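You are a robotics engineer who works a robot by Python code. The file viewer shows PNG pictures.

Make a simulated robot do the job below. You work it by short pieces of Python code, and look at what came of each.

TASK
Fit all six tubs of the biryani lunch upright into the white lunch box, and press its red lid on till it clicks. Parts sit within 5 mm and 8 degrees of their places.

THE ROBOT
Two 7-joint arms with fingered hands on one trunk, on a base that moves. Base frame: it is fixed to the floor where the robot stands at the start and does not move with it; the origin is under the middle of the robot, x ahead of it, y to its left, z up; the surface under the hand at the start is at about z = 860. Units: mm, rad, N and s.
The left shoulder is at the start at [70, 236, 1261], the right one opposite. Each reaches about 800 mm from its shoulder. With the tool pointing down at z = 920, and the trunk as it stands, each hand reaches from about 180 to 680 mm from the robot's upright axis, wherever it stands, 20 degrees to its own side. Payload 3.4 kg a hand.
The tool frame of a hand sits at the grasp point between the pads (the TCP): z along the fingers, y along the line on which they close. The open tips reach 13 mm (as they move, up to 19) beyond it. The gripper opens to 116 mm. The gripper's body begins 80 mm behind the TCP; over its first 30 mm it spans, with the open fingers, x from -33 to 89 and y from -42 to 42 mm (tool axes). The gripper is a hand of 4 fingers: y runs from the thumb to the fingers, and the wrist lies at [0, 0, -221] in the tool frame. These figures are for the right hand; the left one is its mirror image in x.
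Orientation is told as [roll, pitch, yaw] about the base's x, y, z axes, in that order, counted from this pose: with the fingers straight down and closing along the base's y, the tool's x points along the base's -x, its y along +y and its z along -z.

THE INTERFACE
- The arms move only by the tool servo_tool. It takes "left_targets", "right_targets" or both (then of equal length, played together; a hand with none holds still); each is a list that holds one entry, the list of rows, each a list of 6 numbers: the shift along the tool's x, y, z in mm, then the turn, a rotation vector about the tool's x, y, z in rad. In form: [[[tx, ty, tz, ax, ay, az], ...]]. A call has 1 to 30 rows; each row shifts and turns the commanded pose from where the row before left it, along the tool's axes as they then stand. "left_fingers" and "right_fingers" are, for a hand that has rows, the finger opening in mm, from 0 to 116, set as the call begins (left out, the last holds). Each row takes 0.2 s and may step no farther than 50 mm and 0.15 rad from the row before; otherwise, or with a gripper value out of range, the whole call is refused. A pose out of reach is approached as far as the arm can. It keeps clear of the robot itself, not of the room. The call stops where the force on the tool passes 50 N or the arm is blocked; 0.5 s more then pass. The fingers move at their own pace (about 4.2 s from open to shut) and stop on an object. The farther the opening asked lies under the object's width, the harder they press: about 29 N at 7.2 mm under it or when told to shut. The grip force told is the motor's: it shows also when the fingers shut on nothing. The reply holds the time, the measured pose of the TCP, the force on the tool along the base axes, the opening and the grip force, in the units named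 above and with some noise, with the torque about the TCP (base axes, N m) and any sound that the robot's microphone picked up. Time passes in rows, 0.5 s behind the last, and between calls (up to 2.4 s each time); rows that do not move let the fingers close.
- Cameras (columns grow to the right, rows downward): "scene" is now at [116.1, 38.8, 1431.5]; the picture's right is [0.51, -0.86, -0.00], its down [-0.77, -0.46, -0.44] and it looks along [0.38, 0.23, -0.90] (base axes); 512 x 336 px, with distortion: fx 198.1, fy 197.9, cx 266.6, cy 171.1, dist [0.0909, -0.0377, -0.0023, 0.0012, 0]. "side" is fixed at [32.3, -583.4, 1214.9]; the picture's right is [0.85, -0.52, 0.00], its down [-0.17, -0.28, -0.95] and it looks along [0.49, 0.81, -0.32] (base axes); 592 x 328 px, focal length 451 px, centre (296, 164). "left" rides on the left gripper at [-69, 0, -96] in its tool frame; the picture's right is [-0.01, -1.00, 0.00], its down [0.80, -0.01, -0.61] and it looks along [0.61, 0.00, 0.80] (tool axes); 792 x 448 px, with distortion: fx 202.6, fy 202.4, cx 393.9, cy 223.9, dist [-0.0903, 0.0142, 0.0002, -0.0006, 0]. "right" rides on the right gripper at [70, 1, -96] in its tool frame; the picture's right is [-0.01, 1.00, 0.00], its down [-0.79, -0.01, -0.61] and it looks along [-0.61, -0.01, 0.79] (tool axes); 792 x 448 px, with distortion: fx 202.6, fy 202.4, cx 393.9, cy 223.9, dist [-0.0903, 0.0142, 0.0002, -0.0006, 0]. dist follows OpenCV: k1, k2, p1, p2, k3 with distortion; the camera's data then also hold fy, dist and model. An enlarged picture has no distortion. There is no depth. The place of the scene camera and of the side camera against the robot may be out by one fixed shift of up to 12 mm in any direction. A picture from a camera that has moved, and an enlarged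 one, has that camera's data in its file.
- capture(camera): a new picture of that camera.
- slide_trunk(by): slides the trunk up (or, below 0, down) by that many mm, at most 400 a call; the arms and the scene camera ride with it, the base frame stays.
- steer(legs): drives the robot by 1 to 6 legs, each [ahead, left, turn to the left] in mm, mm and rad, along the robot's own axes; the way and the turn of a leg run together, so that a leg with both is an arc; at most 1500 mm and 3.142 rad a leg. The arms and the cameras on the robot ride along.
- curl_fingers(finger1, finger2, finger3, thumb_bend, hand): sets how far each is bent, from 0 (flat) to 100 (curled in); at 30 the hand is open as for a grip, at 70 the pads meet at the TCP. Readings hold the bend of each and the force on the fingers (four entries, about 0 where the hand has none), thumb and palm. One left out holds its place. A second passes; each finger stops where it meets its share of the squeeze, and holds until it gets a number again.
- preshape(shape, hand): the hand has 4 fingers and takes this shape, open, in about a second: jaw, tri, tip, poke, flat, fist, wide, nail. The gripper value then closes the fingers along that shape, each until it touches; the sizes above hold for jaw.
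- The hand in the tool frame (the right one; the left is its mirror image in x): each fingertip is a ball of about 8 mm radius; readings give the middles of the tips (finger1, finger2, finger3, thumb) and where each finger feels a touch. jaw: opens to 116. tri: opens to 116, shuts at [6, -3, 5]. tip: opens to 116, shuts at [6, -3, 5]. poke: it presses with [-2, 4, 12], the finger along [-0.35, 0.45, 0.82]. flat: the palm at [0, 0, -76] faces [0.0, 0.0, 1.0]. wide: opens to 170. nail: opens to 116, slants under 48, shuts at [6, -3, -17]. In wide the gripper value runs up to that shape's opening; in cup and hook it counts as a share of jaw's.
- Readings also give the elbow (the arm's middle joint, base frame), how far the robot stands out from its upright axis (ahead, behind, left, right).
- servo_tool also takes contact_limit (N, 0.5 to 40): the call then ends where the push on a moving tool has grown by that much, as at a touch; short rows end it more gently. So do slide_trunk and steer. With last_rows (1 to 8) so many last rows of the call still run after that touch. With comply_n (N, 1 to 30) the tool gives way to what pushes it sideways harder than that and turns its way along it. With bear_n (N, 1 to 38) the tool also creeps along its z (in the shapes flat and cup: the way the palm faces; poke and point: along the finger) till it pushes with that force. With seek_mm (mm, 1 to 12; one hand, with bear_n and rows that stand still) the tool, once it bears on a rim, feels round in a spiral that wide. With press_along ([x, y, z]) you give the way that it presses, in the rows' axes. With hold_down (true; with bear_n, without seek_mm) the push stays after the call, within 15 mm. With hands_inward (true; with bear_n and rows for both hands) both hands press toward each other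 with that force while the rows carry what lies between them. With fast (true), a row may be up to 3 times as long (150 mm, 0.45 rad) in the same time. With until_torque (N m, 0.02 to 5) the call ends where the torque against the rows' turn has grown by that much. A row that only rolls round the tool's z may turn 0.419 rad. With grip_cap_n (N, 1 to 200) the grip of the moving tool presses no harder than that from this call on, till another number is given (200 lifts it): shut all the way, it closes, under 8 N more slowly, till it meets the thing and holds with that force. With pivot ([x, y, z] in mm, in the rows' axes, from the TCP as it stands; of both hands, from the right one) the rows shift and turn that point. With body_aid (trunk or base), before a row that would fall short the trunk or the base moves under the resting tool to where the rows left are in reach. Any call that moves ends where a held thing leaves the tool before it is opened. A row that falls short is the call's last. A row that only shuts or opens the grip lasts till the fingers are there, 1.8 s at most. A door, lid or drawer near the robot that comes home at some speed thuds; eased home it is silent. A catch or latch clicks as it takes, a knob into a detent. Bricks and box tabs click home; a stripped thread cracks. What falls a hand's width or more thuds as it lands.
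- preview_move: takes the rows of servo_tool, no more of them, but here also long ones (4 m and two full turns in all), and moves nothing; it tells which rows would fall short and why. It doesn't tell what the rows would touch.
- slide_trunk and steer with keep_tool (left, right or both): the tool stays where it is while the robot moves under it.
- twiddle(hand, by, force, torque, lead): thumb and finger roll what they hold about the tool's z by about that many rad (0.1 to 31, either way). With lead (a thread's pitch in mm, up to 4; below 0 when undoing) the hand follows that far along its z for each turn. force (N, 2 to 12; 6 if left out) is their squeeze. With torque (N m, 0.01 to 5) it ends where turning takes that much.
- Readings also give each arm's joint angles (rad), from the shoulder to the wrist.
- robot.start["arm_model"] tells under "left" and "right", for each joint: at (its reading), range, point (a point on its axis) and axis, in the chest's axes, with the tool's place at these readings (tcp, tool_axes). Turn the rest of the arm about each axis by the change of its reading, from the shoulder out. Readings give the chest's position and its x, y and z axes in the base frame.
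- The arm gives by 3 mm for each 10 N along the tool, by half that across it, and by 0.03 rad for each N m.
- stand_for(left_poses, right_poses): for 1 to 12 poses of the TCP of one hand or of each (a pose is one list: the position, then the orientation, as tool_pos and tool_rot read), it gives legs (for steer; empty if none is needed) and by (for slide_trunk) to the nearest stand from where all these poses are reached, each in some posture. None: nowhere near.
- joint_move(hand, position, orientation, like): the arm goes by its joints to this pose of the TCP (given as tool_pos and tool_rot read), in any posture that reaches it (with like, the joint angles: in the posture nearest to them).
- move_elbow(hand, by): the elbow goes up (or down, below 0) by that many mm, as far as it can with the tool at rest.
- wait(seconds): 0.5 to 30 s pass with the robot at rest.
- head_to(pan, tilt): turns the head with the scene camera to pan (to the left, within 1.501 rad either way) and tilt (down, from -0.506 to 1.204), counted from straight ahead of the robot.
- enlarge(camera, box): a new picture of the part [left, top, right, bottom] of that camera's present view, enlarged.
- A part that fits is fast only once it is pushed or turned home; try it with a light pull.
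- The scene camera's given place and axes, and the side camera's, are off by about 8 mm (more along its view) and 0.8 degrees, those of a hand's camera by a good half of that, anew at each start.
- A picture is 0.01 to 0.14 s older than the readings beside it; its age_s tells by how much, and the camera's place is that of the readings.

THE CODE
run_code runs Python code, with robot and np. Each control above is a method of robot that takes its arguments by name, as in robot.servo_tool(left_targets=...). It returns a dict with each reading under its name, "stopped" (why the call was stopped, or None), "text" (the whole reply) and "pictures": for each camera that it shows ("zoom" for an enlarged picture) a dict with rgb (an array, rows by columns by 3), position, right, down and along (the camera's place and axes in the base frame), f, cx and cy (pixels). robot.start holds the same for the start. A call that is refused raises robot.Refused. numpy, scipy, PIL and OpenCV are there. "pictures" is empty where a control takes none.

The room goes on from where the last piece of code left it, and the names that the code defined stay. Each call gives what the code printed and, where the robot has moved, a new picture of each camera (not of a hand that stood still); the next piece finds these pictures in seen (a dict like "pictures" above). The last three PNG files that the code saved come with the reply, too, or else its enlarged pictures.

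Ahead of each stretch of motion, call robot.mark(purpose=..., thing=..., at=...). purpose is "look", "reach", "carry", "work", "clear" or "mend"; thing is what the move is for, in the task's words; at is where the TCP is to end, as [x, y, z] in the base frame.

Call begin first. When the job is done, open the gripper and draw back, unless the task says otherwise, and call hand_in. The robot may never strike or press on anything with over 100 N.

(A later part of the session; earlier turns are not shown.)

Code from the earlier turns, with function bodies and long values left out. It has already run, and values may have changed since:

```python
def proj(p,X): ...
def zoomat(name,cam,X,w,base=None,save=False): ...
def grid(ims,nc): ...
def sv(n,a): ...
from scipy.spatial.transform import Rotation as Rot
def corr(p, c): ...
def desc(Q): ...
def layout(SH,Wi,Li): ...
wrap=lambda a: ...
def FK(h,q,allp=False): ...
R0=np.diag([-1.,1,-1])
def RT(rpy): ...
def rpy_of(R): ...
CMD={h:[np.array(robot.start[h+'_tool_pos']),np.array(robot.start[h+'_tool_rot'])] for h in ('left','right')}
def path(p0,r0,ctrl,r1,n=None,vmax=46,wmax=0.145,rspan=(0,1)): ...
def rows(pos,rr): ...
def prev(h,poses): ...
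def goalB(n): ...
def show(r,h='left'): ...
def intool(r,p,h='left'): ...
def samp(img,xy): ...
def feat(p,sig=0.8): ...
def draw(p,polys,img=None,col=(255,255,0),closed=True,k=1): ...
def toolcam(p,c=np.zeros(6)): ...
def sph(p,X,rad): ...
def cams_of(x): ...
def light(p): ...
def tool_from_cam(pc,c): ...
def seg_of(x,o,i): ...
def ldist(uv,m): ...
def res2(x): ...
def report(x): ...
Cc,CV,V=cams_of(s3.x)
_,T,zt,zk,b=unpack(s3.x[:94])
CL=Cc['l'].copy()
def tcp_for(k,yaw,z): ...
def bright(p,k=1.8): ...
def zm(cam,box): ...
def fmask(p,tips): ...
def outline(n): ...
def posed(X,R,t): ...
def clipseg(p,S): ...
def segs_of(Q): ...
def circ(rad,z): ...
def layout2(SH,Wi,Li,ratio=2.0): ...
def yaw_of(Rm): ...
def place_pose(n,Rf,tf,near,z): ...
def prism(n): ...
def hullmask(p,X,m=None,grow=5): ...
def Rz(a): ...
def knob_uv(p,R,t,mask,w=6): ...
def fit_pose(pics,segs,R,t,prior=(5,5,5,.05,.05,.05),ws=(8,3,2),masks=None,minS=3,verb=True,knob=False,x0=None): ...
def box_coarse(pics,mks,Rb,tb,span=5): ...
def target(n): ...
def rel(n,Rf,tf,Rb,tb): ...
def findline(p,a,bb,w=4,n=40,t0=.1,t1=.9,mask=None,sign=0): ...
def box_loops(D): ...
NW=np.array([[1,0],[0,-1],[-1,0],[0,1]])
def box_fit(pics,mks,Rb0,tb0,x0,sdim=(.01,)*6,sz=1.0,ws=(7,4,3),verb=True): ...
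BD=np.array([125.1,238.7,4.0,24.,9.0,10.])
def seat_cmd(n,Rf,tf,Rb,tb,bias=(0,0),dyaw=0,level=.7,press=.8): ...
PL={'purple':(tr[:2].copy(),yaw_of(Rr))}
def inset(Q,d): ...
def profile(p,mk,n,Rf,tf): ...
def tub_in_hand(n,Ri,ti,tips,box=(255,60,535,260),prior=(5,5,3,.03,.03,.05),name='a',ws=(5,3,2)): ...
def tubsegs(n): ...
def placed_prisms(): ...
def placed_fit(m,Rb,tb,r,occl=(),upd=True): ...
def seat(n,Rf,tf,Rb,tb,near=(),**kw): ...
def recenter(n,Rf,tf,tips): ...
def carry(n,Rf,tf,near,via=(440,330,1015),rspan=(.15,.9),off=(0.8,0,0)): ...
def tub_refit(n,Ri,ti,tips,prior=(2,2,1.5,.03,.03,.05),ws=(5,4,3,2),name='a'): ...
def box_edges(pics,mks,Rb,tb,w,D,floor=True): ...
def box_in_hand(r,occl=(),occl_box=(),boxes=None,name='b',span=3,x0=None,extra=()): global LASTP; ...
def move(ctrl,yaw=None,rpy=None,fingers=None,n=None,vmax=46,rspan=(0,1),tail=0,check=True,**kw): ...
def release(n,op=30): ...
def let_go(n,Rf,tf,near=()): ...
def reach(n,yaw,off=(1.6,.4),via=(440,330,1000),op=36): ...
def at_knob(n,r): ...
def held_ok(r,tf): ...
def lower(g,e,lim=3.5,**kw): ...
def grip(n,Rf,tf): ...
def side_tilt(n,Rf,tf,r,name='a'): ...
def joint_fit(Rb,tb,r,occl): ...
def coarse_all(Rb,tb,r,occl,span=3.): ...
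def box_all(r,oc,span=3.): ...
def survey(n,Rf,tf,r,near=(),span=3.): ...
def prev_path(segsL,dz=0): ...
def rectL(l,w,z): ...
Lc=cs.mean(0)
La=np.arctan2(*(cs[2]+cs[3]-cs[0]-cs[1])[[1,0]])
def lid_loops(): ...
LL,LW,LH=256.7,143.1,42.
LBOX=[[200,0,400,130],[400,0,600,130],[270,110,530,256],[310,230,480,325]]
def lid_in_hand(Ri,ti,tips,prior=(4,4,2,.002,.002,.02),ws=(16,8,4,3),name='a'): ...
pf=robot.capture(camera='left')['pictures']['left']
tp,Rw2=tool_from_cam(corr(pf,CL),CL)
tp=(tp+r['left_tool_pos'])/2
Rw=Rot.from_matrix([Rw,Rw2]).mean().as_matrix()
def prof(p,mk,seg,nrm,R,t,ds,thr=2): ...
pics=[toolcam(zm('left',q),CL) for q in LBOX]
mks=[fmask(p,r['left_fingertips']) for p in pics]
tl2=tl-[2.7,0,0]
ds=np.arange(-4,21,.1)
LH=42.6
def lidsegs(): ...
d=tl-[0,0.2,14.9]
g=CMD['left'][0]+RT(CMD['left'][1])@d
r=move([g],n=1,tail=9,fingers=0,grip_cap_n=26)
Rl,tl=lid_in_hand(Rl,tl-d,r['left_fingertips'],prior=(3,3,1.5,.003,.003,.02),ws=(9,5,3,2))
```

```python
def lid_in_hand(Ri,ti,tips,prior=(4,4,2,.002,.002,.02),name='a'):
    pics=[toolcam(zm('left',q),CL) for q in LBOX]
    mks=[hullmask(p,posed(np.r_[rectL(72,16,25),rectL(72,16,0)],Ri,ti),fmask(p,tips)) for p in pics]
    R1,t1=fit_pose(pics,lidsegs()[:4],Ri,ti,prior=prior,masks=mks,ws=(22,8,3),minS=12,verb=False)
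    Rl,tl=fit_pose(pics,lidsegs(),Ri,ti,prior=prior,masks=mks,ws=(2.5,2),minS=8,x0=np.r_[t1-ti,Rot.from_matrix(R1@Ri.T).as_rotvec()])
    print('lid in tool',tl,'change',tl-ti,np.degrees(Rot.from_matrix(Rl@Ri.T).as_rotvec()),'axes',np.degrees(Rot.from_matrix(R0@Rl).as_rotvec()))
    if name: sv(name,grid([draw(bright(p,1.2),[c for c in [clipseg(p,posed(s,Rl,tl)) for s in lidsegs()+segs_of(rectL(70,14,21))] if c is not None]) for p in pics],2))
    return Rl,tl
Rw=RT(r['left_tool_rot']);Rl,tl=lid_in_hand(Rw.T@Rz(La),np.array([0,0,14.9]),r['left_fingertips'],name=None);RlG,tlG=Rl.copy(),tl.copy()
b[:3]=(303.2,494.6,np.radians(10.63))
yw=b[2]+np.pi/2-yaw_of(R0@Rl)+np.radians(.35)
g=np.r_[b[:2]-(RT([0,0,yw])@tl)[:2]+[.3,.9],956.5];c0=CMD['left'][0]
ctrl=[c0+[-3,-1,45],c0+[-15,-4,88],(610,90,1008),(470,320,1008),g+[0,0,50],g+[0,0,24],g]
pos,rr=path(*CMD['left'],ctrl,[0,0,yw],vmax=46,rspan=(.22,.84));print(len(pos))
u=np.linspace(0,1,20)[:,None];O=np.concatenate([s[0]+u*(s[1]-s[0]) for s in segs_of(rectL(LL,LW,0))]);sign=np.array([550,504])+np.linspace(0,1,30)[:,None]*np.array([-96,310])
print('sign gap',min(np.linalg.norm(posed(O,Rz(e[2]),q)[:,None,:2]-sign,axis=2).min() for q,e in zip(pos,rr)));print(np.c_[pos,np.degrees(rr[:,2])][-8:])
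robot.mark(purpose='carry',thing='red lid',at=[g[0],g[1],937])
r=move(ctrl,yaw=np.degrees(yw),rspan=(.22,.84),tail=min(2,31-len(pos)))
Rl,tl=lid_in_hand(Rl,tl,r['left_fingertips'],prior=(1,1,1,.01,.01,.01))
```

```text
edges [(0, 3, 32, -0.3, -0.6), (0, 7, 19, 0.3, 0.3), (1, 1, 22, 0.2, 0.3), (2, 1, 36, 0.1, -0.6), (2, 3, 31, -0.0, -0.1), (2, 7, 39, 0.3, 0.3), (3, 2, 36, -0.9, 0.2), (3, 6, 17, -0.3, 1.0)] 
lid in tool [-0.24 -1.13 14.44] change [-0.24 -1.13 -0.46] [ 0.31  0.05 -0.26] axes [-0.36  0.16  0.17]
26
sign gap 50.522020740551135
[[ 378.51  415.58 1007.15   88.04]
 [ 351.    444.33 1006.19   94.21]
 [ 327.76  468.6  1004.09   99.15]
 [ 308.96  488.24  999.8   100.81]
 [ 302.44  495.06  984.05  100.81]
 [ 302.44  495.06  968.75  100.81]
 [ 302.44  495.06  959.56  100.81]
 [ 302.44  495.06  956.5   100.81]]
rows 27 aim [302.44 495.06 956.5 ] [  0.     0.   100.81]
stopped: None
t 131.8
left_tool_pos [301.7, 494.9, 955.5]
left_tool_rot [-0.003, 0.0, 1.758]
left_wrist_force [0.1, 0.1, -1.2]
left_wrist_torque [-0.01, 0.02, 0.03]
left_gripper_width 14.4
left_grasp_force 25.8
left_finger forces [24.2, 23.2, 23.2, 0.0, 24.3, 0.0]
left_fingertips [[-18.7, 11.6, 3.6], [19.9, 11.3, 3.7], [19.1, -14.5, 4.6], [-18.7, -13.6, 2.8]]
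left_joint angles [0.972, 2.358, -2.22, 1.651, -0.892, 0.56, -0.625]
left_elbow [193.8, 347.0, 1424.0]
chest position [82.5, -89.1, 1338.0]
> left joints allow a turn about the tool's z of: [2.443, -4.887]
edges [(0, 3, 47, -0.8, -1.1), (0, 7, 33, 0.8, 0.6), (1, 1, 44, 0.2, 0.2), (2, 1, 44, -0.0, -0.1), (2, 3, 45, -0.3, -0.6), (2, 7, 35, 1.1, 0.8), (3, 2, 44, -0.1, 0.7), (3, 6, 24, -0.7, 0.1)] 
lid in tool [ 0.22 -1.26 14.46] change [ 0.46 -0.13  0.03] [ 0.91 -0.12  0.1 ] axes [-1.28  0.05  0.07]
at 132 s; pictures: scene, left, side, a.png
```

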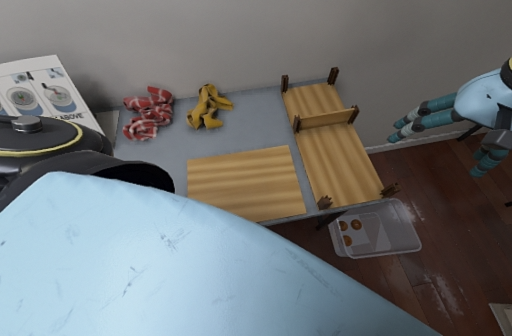

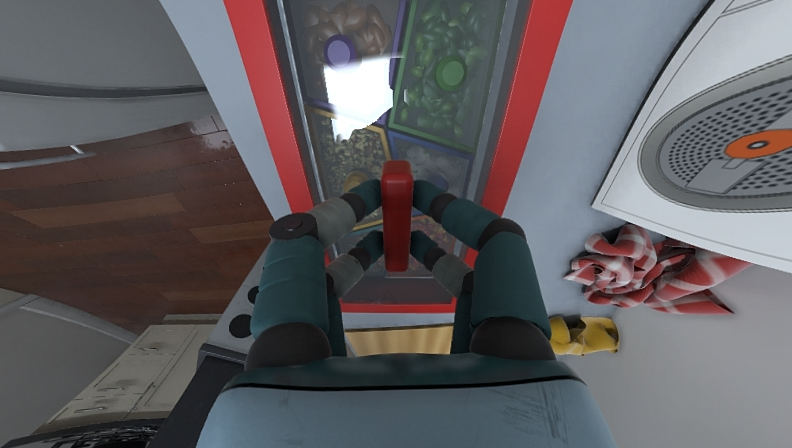

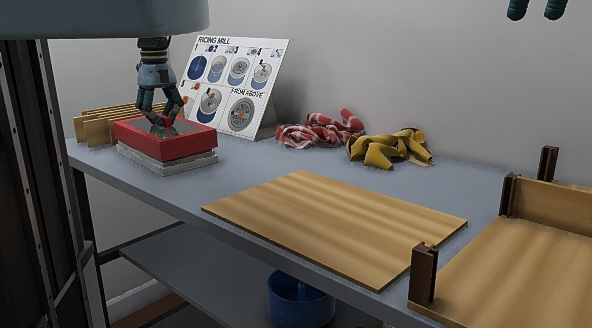

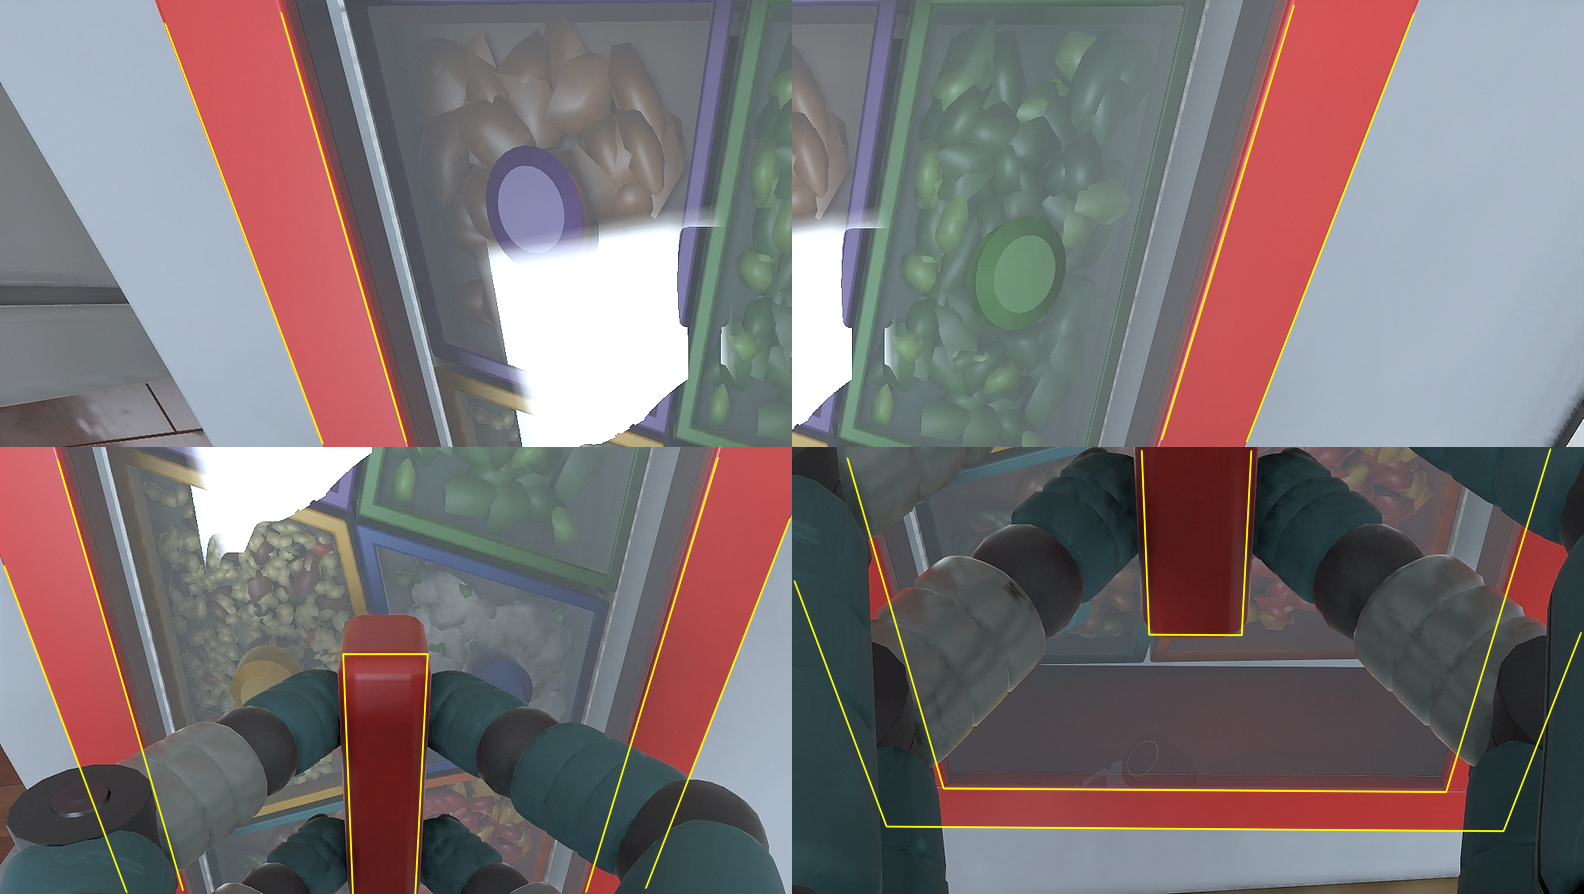

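```python
def lid_full(Rl,tl,r,bottom=True):
    pics=[toolcam(zm('left',q),CL) for q in LBOX];H_=posed(np.r_[rectL(72,16,25),rectL(72,16,0)],Rl,tl)
    mks=[hullmask(p,H_,fmask(p,r['left_fingertips'])) for p in pics]
    if bottom: Rl,tl=fit_pose(pics,lidsegs()+segs_of(rectL(LL-8,LW-8,-LH)),Rl,tl,prior=(1,1,1,.01,.01,.01),masks=mks,ws=(3,2.5),minS=5)
    print('lid in tool',tl,np.degrees(Rot.from_matrix(R0@Rl).as_rotvec()))
    a_,c_=rectL(LL,LW,0),rectL(LL-8,LW-8,-LH);oc=[H_]+[posed(np.r_[a_[[i,(i+1)%4]],c_[[i,(i+1)%4]]],Rl,tl) for i in (1,2,3)]
    return Rl,tl,oc
def lid_rel(Rl,tl,Rb,tb):
    Rr=Rb.T@Rl@Rz(-np.pi/2);bot=Rb.T@(posed(np.array([[0,0,-LH]]),Rl,tl)[0]-tb);print('lid bottom centre in box',bot,'turn',np.degrees(Rot.from_matrix(Rr).as_rotvec()));return Rr,bot
Rl,tl,oc=lid_full(Rl,tl,r);keep=dict(PL);Rb,tb=box_all(r,oc);PL.update(keep);Rr,bot=lid_rel(Rl,tl,Rb,tb)
def side_lid(Rr,bot,name='c'):
    pics=[corr(zoomat('tmp','side',X,99),Cc['d']) for X in ([255,490,900],[330,400,900])]
    Lp=box_loops(BD);st,rm=Lp[3],Lp[0];dn=lambda q,a,c:np.array([q-[0,0,a],q-[0,0,c]])
    sb=[st[[1,2]],st[[2,3]],dn(st[1],1,13),dn(st[3],1,13),dn(st[2],1,13)]+([rm[[1,2]],rm[[2,3]],dn(rm[1],1,8),dn(rm[3],1,8)] if bot[2]>3 else [])
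    Rb_,tb_=fit_pose(pics,sb,Rz(b[2]),np.r_[303.6,495,889.7],prior=(1.5,1.5,1.5,.001,.001,.002),ws=(4,2.5,2),minS=5);print(tb_)
    tp_,bt_=rectL(LL,LW,0),rectL(LL,LW,-LH);R_=Rb_@Rr@Rz(np.pi/2);t_=Rb_@bot+tb_+R_@[0,0,LH]
    sl=segs_of(tp_)[:2]+[bt_[[2,3]],bt_[[3,0]]]+[dn(tp_[i],4,LH-1) for i in (0,2,3)]
    R2_,t2_=fit_pose(pics,sl,R_,t_,prior=(1,1,1,.01,.01,.004),ws=(4,2.5,2),minS=5);print('side:',end=' ');o=lid_rel(R2_,t2_,Rb_,tb_)
    sv(name,grid([draw(bright(p,1.3),[posed(s,Rb_,tb_) for s in sb]+[posed(s,R2_,t2_) for s in sl],k=2) for p in pics],1));return o
side_lid(Rr,bot)
```

```text
edges [(0, 3, 46, -0.7, -0.8), (0, 7, 32, 1.0, 1.0), (0, 11, 42, -0.2, -0.3), (1, 1, 44, -0.0, -0.3), (1, 9, 23, -0.0, -0.0), (2, 1, 44, -0.3, -0.3), (2, 3, 44, -0.5, -0.5), (2, 5, 24, 2.2, 1.5), (2, 7, 34, 1.1, 1.0), (2, 9, 23, -0.0, -0.3), (2, 11, 36, 0.0, 0.0), (3, 2, 44, -0.5, -0.0), (3, 6, 24, -1.0, -0.5), (3, 10, 42, 1.5, 1.7), (3, 11, 20, -0.4, 0.6)] 
lid in tool [ 0.12 -1.22 14.49] [-1.31  0.03  0.09]
coarse all [-0.5   1.   -0.75]
joint 43 [ 0.09 -0.09  0.38] [-0.03 -0.   -0.01]
  purple [0.16 0.12] 0.21
  yellow [ 0.24 -0.05] 0.18
  teal [ 0.32 -0.31] -0.12
  green [0.67 0.17] 0.03
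  blue [ 0.08 -0.09] -0.46
  orange [-0.19 -0.42] 0.04
box world [302.37 494.86 890.29] [ 0.    0.06 10.68]
lid bottom centre in box [1.71 0.03 8.14] turn [-0.03 -1.54  0.14]
edges [(0, 0, 28, 0.3, 0.3), (0, 1, 17, -1.2, -1.2), (0, 3, 44, -0.3, -0.0), (0, 4, 10, 0.0, -0.3), (0, 5, 38, 0.0, 0.0), (0, 6, 39, 0.5, 0.5), (1, 0, 30, 0.0, 0.3), (1, 1, 18, -1.2, -1.2), (1, 2, 15, 0.4, 0.7), (1, 4, 9, -0.5, -0.8), (1, 5, 42, 0.0, 0.0), (1, 6, 34, 0.8, 0.5)] 
[304.07 496.68 889.6 ]
edges [(0, 2, 31, -0.5, -0.5), (0, 3, 18, 0.8, -0.3), (0, 4, 13, 0.2, 0.2), (0, 6, 12, 0.5, 0.5), (1, 2, 29, 0.0, -0.5), (1, 3, 19, 0.8, 0.7), (1, 5, 62, -0.3, -0.6), (1, 6, 13, 0.5, 0.2)] 
side: lid bottom centre in box [ 0.55 -0.28  8.09] turn [-0.01 -1.48  0.09]
at 132 s; pictures: b.png, c.png
```

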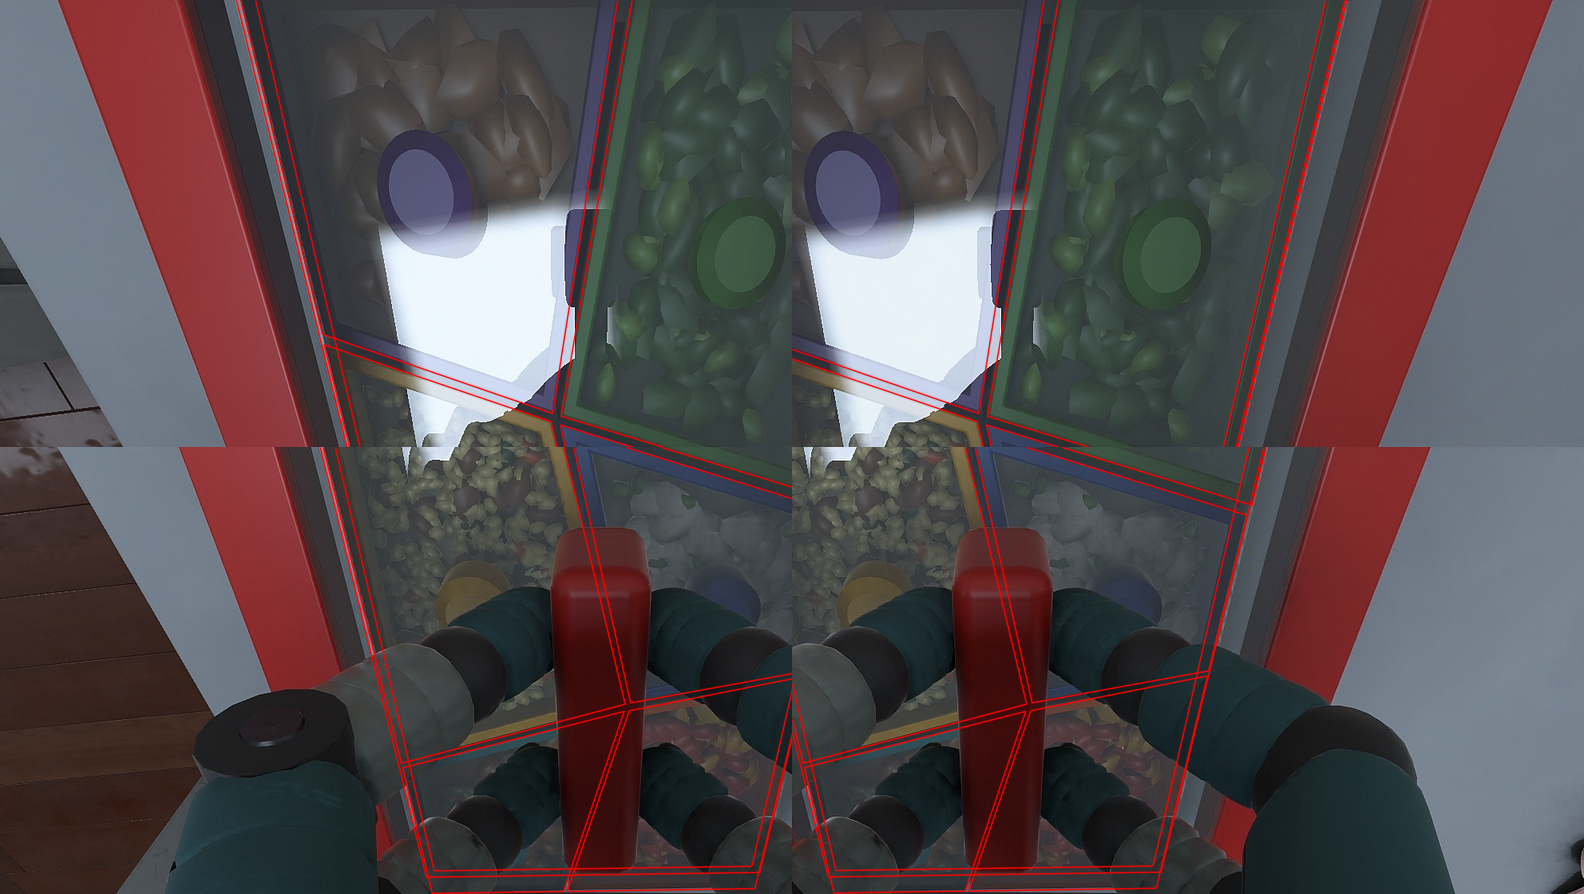

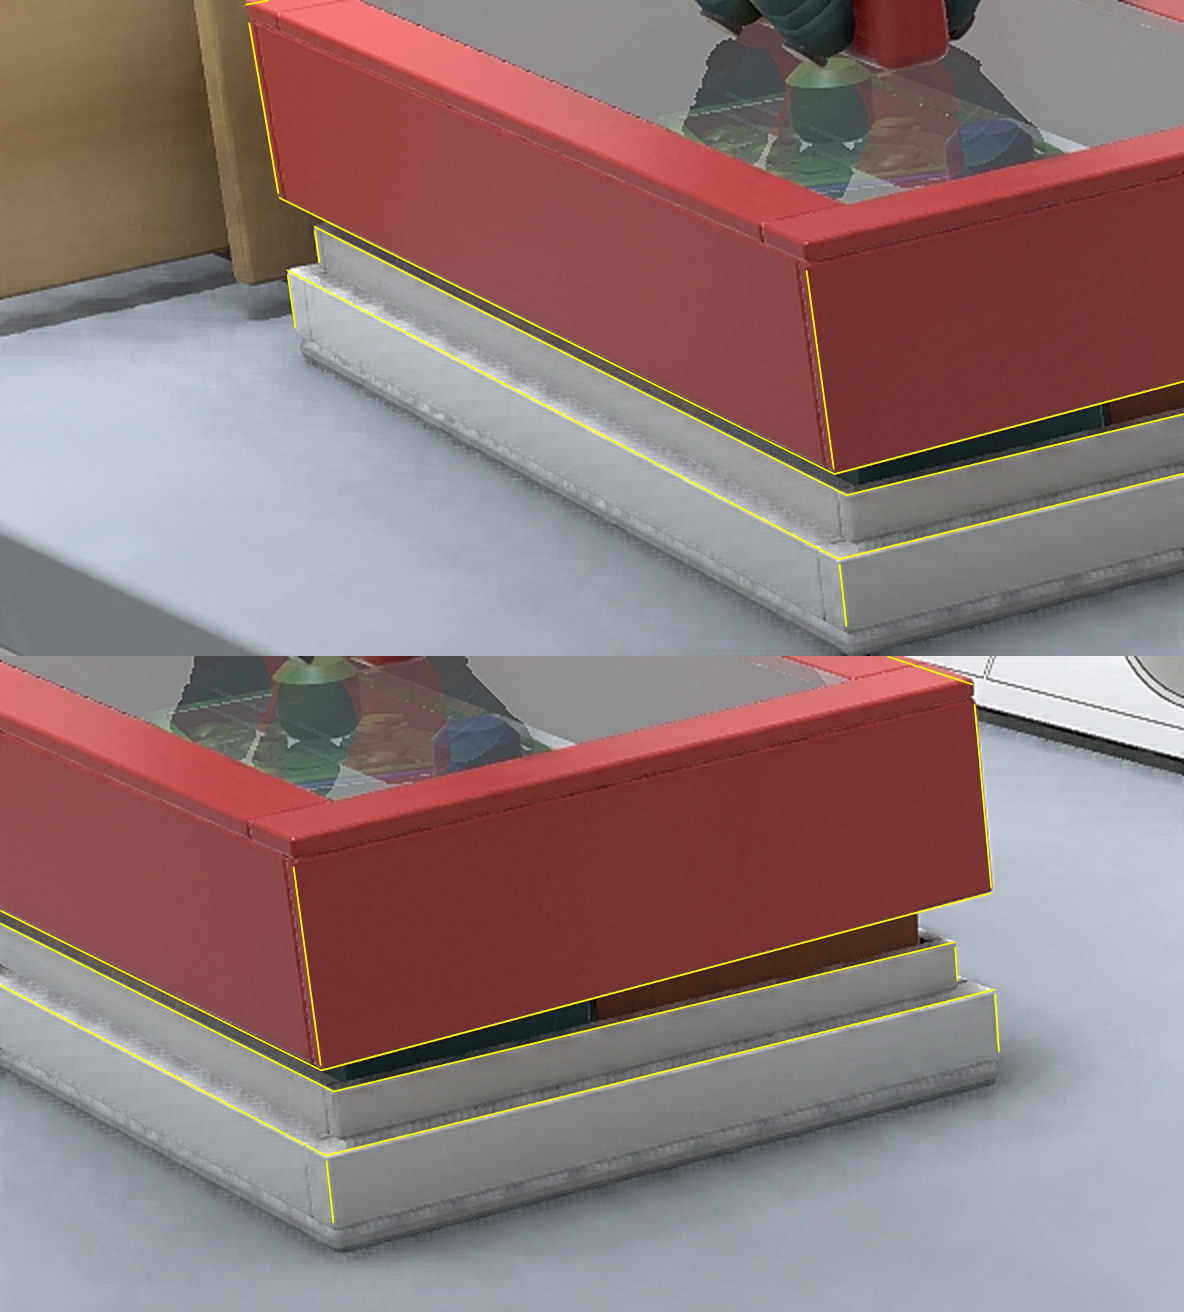

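```python
def lid_cmd(Rr,bot,z,level=1.):
    """move so that the lid's bottom centre (measured bot, turn Rr, box axes) comes to (0,0,z), level"""
    Bw=Rz(b[2]);G=Bw@Rot.from_rotvec(-level*Rot.from_matrix(Rr).as_rotvec()).as_matrix()@Bw.T;Rc=RT(CMD['left'][1])
    arm=Rc@posed(np.array([[0,0,-LH]]),Rl,tl)[0];e=rpy_of(G@Rc);e[2]=CMD['left'][1][2]+wrap(e[2]-CMD['left'][1][2])
    return CMD['left'][0]+arm+Bw@(np.array([0,0,z])-bot)-G@arm,e
g,e=lid_cmd(Rot.from_rotvec(np.radians([-.02,-1.5,.12])).as_matrix(),np.array([1.1,.5,8.1]),2.5);print(g-CMD['left'][0],np.degrees(e))
robot.mark(purpose='carry',thing='red lid',at=[g[0],g[1],938])
r=move([g],rpy=e,n=4,tail=1,contact_limit=4)
Rl,tl,oc=lid_full(Rl,tl,r);Rb,tb=box_all(r,oc);PL.update(keep);Rr,bot=lid_rel(Rl,tl,Rb,tb);side_lid(Rr,bot)
```

```text
[ 0.48 -0.44 -5.56] [  1.5   -0.02 100.69]
rows 5 aim [302.92 494.62 950.94] [  1.5   -0.02 100.69]
stopped: None
t 133.0
left_tool_pos [302.8, 493.5, 949.8]
left_tool_rot [0.023, 0.001, 1.755]
left_wrist_force [0.7, -0.7, -1.4]
left_wrist_torque [-0.01, 0.01, 0.01]
left_gripper_width 14.4
left_grasp_force 25.8
left_finger forces [24.1, 23.2, 23.3, 0.1, 24.2, 0.0]
left_fingertips [[-18.7, 11.6, 3.6], [19.9, 11.3, 3.7], [19.1, -14.5, 4.6], [-18.7, -13.6, 2.8]]
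left_joint angles [0.958, 2.323, -2.224, 1.639, -0.894, 0.562, -0.6]
left_elbow [201.6, 352.7, 1421.6]
chest position [82.7, -89.1, 1338.0]
> left joints allow a turn about the tool's z of: [2.618, -4.887]
edges [(0, 3, 43, -0.8, -0.7), (0, 7, 31, 1.0, 1.1), (0, 11, 40, -0.3, -0.2), (1, 1, 44, -0.1, -0.2), (1, 9, 16, -0.0, 0.0), (2, 1, 43, -0.2, -0.5), (2, 3, 45, -0.6, -0.5), (2, 5, 24, 2.2, 1.3), (2, 7, 35, 1.0, 1.0), (2, 9, 16, -0.2, -0.4), (2, 11, 37, -0.1, -0.3), (3, 2, 45, 0.1, 0.3), (3, 6, 23, -0.4, 0.0), (3, 11, 19, -0.1, 0.4)] 
lid in tool [ 0.49 -1.2  14.53] [-1.32  0.    0.08]
coarse all [-0.5   0.5  -0.75]
joint 44 [-0.04  0.05 -0.1 ] [0.01 0.03 0.02]
  purple [0.06 0.15] 0.34
  yellow [ 0.21 -0.09] 0.21
  teal [ 0.34 -0.4 ] -0.19
  green [0.66 0.21] 0.1
  blue [ 0.08 -0.03] -0.43
  orange [-0.19 -0.42] 0.04
box world [302.44 494.99 889.36] [-0.08  0.03 10.52]
lid bottom centre in box [ 0.95 -2.08  3.28] turn [ 0.02 -0.03  0.12]
edges [(0, 0, 33, 0.2, 0.8), (0, 1, 17, -0.7, -0.0), (0, 3, 41, -0.4, -0.4), (0, 4, 10, -0.5, -0.7), (0, 5, 13, 0.5, 1.0), (0, 6, 29, -1.0, -0.8), (1, 0, 37, 0.2, 0.5), (1, 1, 17, -0.7, -0.3), (1, 2, 17, 0.2, 0.4), (1, 4, 9, -0.7, -1.0), (1, 5, 16, -0.3, 1.5), (1, 6, 28, -0.7, -0.7)] 
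[303.97 496.73 889.25]
edges [(0, 0, 38, -0.4, -0.4), (0, 3, 29, -0.1, -1.1), (0, 4, 13, -0.2, -0.0), (0, 6, 12, 0.1, 0.3), (1, 1, 29, -0.0, -0.4), (1, 3, 28, -0.1, -0.3), (1, 5, 69, -0.6, -0.4), (1, 6, 13, 0.1, 0.1)] 
side: lid bottom centre in box [-0.17 -2.45  4.22] turn [ 0.16 -0.33  0.07]
at 133 s; pictures: scene, left, side, b.png, c.png
```

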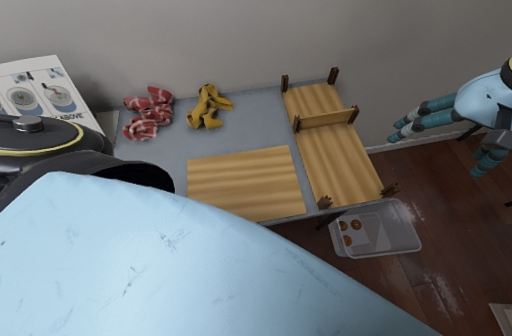

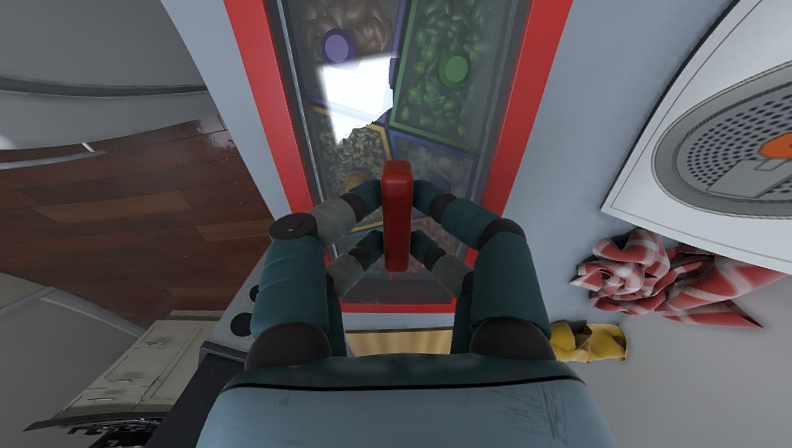

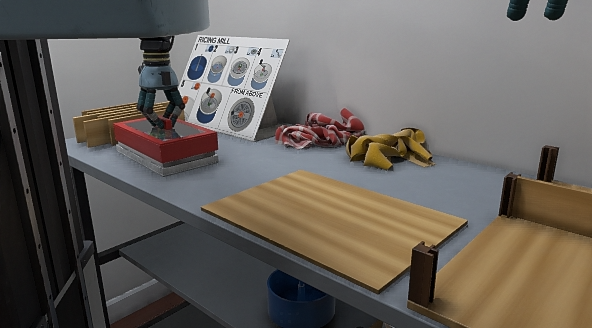

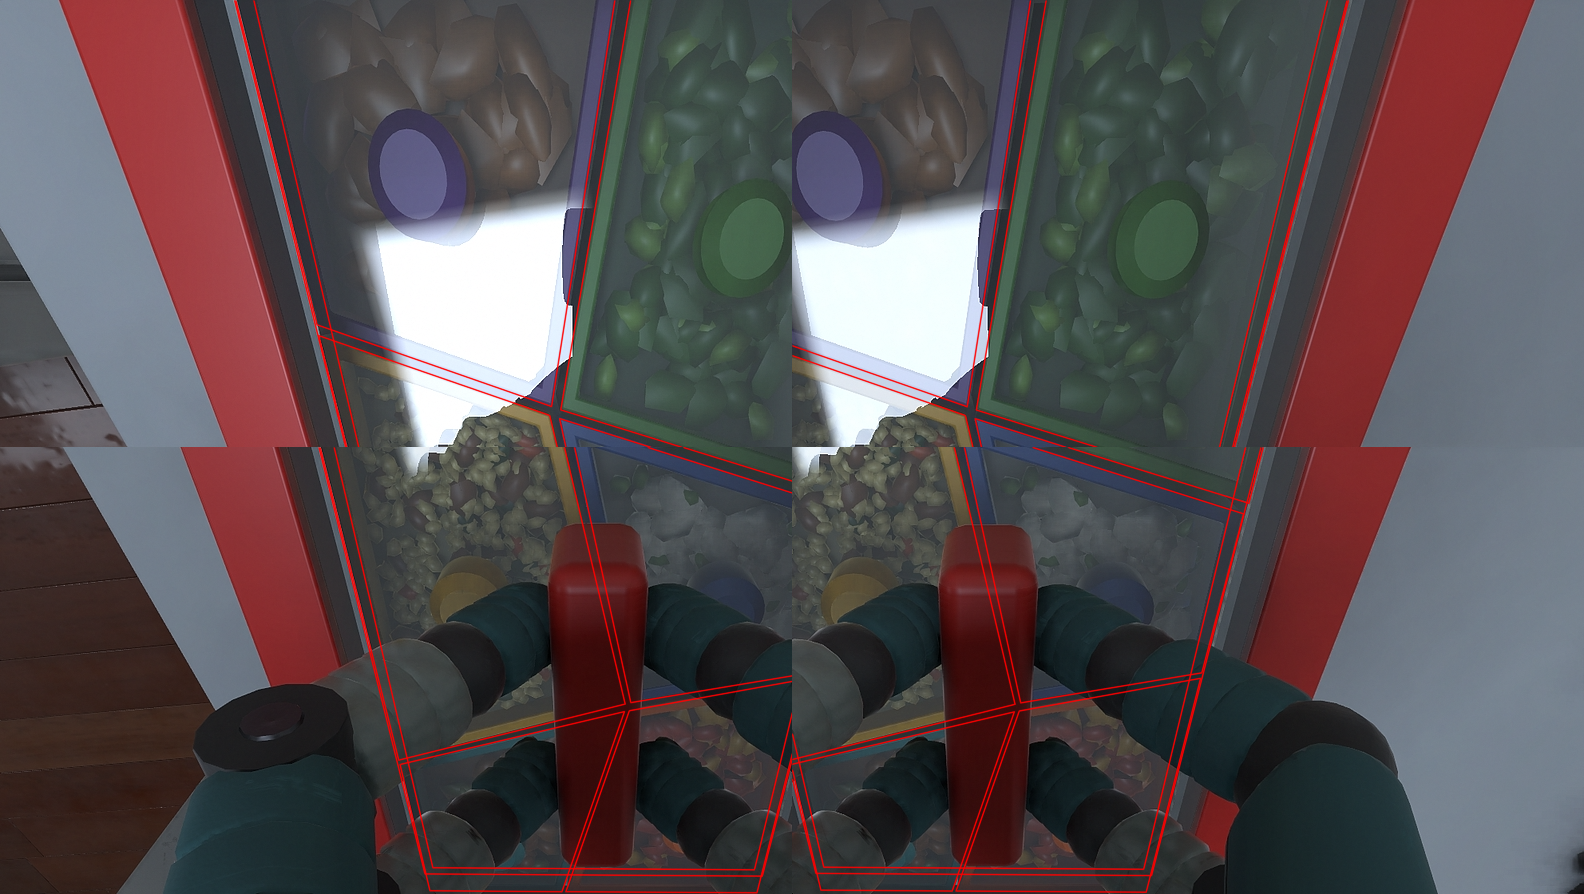

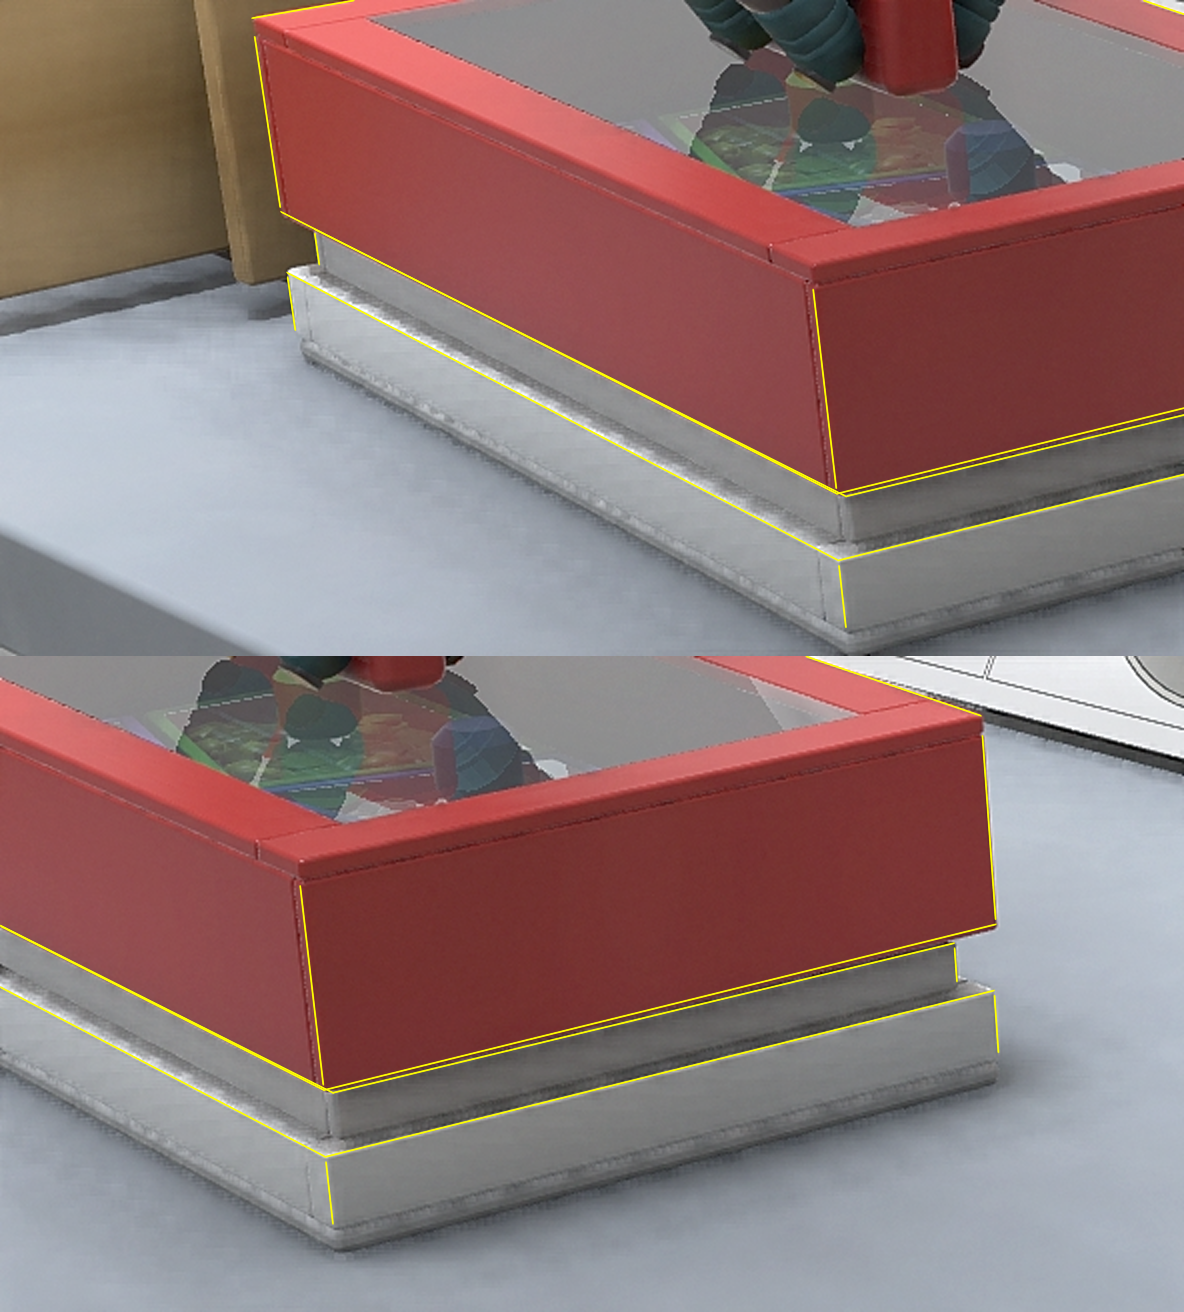

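```python
g,e=lid_cmd(np.eye(3),np.array([.45,-1.2,3.3]),-10.3);print(g-CMD['left'][0]);z0=CMD['left'][0][2]
robot.mark(purpose='carry',thing='red lid',at=g.tolist())
r=move([[g[0],g[1],z0-.3],[g[0],g[1],z0-2.5],g],n=12,contact_limit=5)
Rl,tl,oc=lid_full(Rl,tl,r);Rb,tb=box_all(r,oc);PL.update(keep);Rr,bot=lid_rel(Rl,tl,Rb,tb);side_lid(Rr,bot)
```

```text
[ -0.66   1.1  -13.6 ]
rows 12 aim [302.26 495.72 937.34] [  1.5   -0.02 100.69]
stopped: stopped in row 12 (left hand): the force on the tool changed by as much as was asked; the commanded pose now lies on the row's line, as far along as the tool got
t 135.9
left_tool_pos [303.0, 495.9, 938.8]
left_tool_rot [0.023, 0.001, 1.755]
left_wrist_force [-0.8, -1.0, -0.1]
left_wrist_torque [0.0, -0.01, 0.0]
left_gripper_width 14.4
left_grasp_force 26.2
left_finger forces [24.7, 23.9, 23.9, 0.0, 24.6, 0.0]
left_fingertips [[-18.7, 11.6, 3.6], [19.5, 10.6, 4.0], [19.1, -14.5, 4.6], [-18.7, -13.6, 2.8]]
left_joint angles [0.991, 2.295, -2.26, 1.607, -0.885, 0.548, -0.609]
left_elbow [207.4, 357.8, 1414.4]
chest position [82.5, -89.4, 1337.9]
> left joints allow a turn about the tool's z of: [2.618, -4.887]
> stopped in row 12 (left hand): the force on the tool changed by as much as was asked; the commanded pose now lies on the row's line, as far along as the tool got
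edges [(0, 3, 42, -0.9, -1.0), (0, 7, 31, 1.1, 1.1), (1, 1, 42, -1.6, -1.0), (1, 5, 31, 1.6, 1.5), (2, 1, 41, -0.7, -0.5), (2, 3, 45, -0.4, -0.7), (2, 5, 24, 1.5, 1.0), (2, 7, 36, 1.1, 1.1), (3, 2, 43, -0.7, -0.8), (3, 6, 22, 0.8, 0.7)] 
lid in tool [-0.29 -1.17 14.46] [-1.32  0.09  0.05]
coarse all [-1.   -0.5  -0.75]
joint 40 [-0.04  0.06 -0.07] [ 0.   -0.01 -0.03]
  purple [0.08 0.34] 0.29
  yellow [-0.01 -0.01] 0.21
  teal [ 0.36 -0.46] -0.19
  green [0.66 0.15] 0.09
  blue [-0.06 -0.02] -0.48
  orange [-0.19 -0.42] 0.04
box world [303.25 495.73 889.09] [-0.01  0.05 10.58]
lid bottom centre in box [ 0.63  0.37 -7.37] turn [-0.13 -0.05  0.03]
edges [(0, 0, 53, -0.2, -0.2), (0, 1, 45, 0.3, 0.2), (0, 3, 48, 0.1, 0.1), (0, 4, 13, -0.3, 0.2), (1, 0, 53, -0.2, -0.2), (1, 1, 39, 0.3, 0.3), (1, 2, 14, 0.5, 0.7), (1, 4, 11, -1.1, 0.4)] 
[304.1  496.5  889.81]
edges [(0, 0, 39, -0.2, 0.0), (0, 1, 21, -0.2, 0.0), (0, 2, 10, -0.6, -0.4), (0, 3, 15, 0.6, -0.6), (0, 4, 17, 0.0, 0.3), (0, 6, 12, 0.3, 0.6), (1, 1, 27, -0.2, -0.9), (1, 2, 11, -0.8, -0.4), (1, 3, 16, 0.9, 0.2), (1, 5, 69, -0.3, -0.3), (1, 6, 13, 0.3, 0.3)] 
side: lid bottom centre in box [-0.36 -0.58 -7.39] turn [ 0.17 -0.12 -0.  ]
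at 136 s; pictures: scene, left, side, b.png, c.png
```

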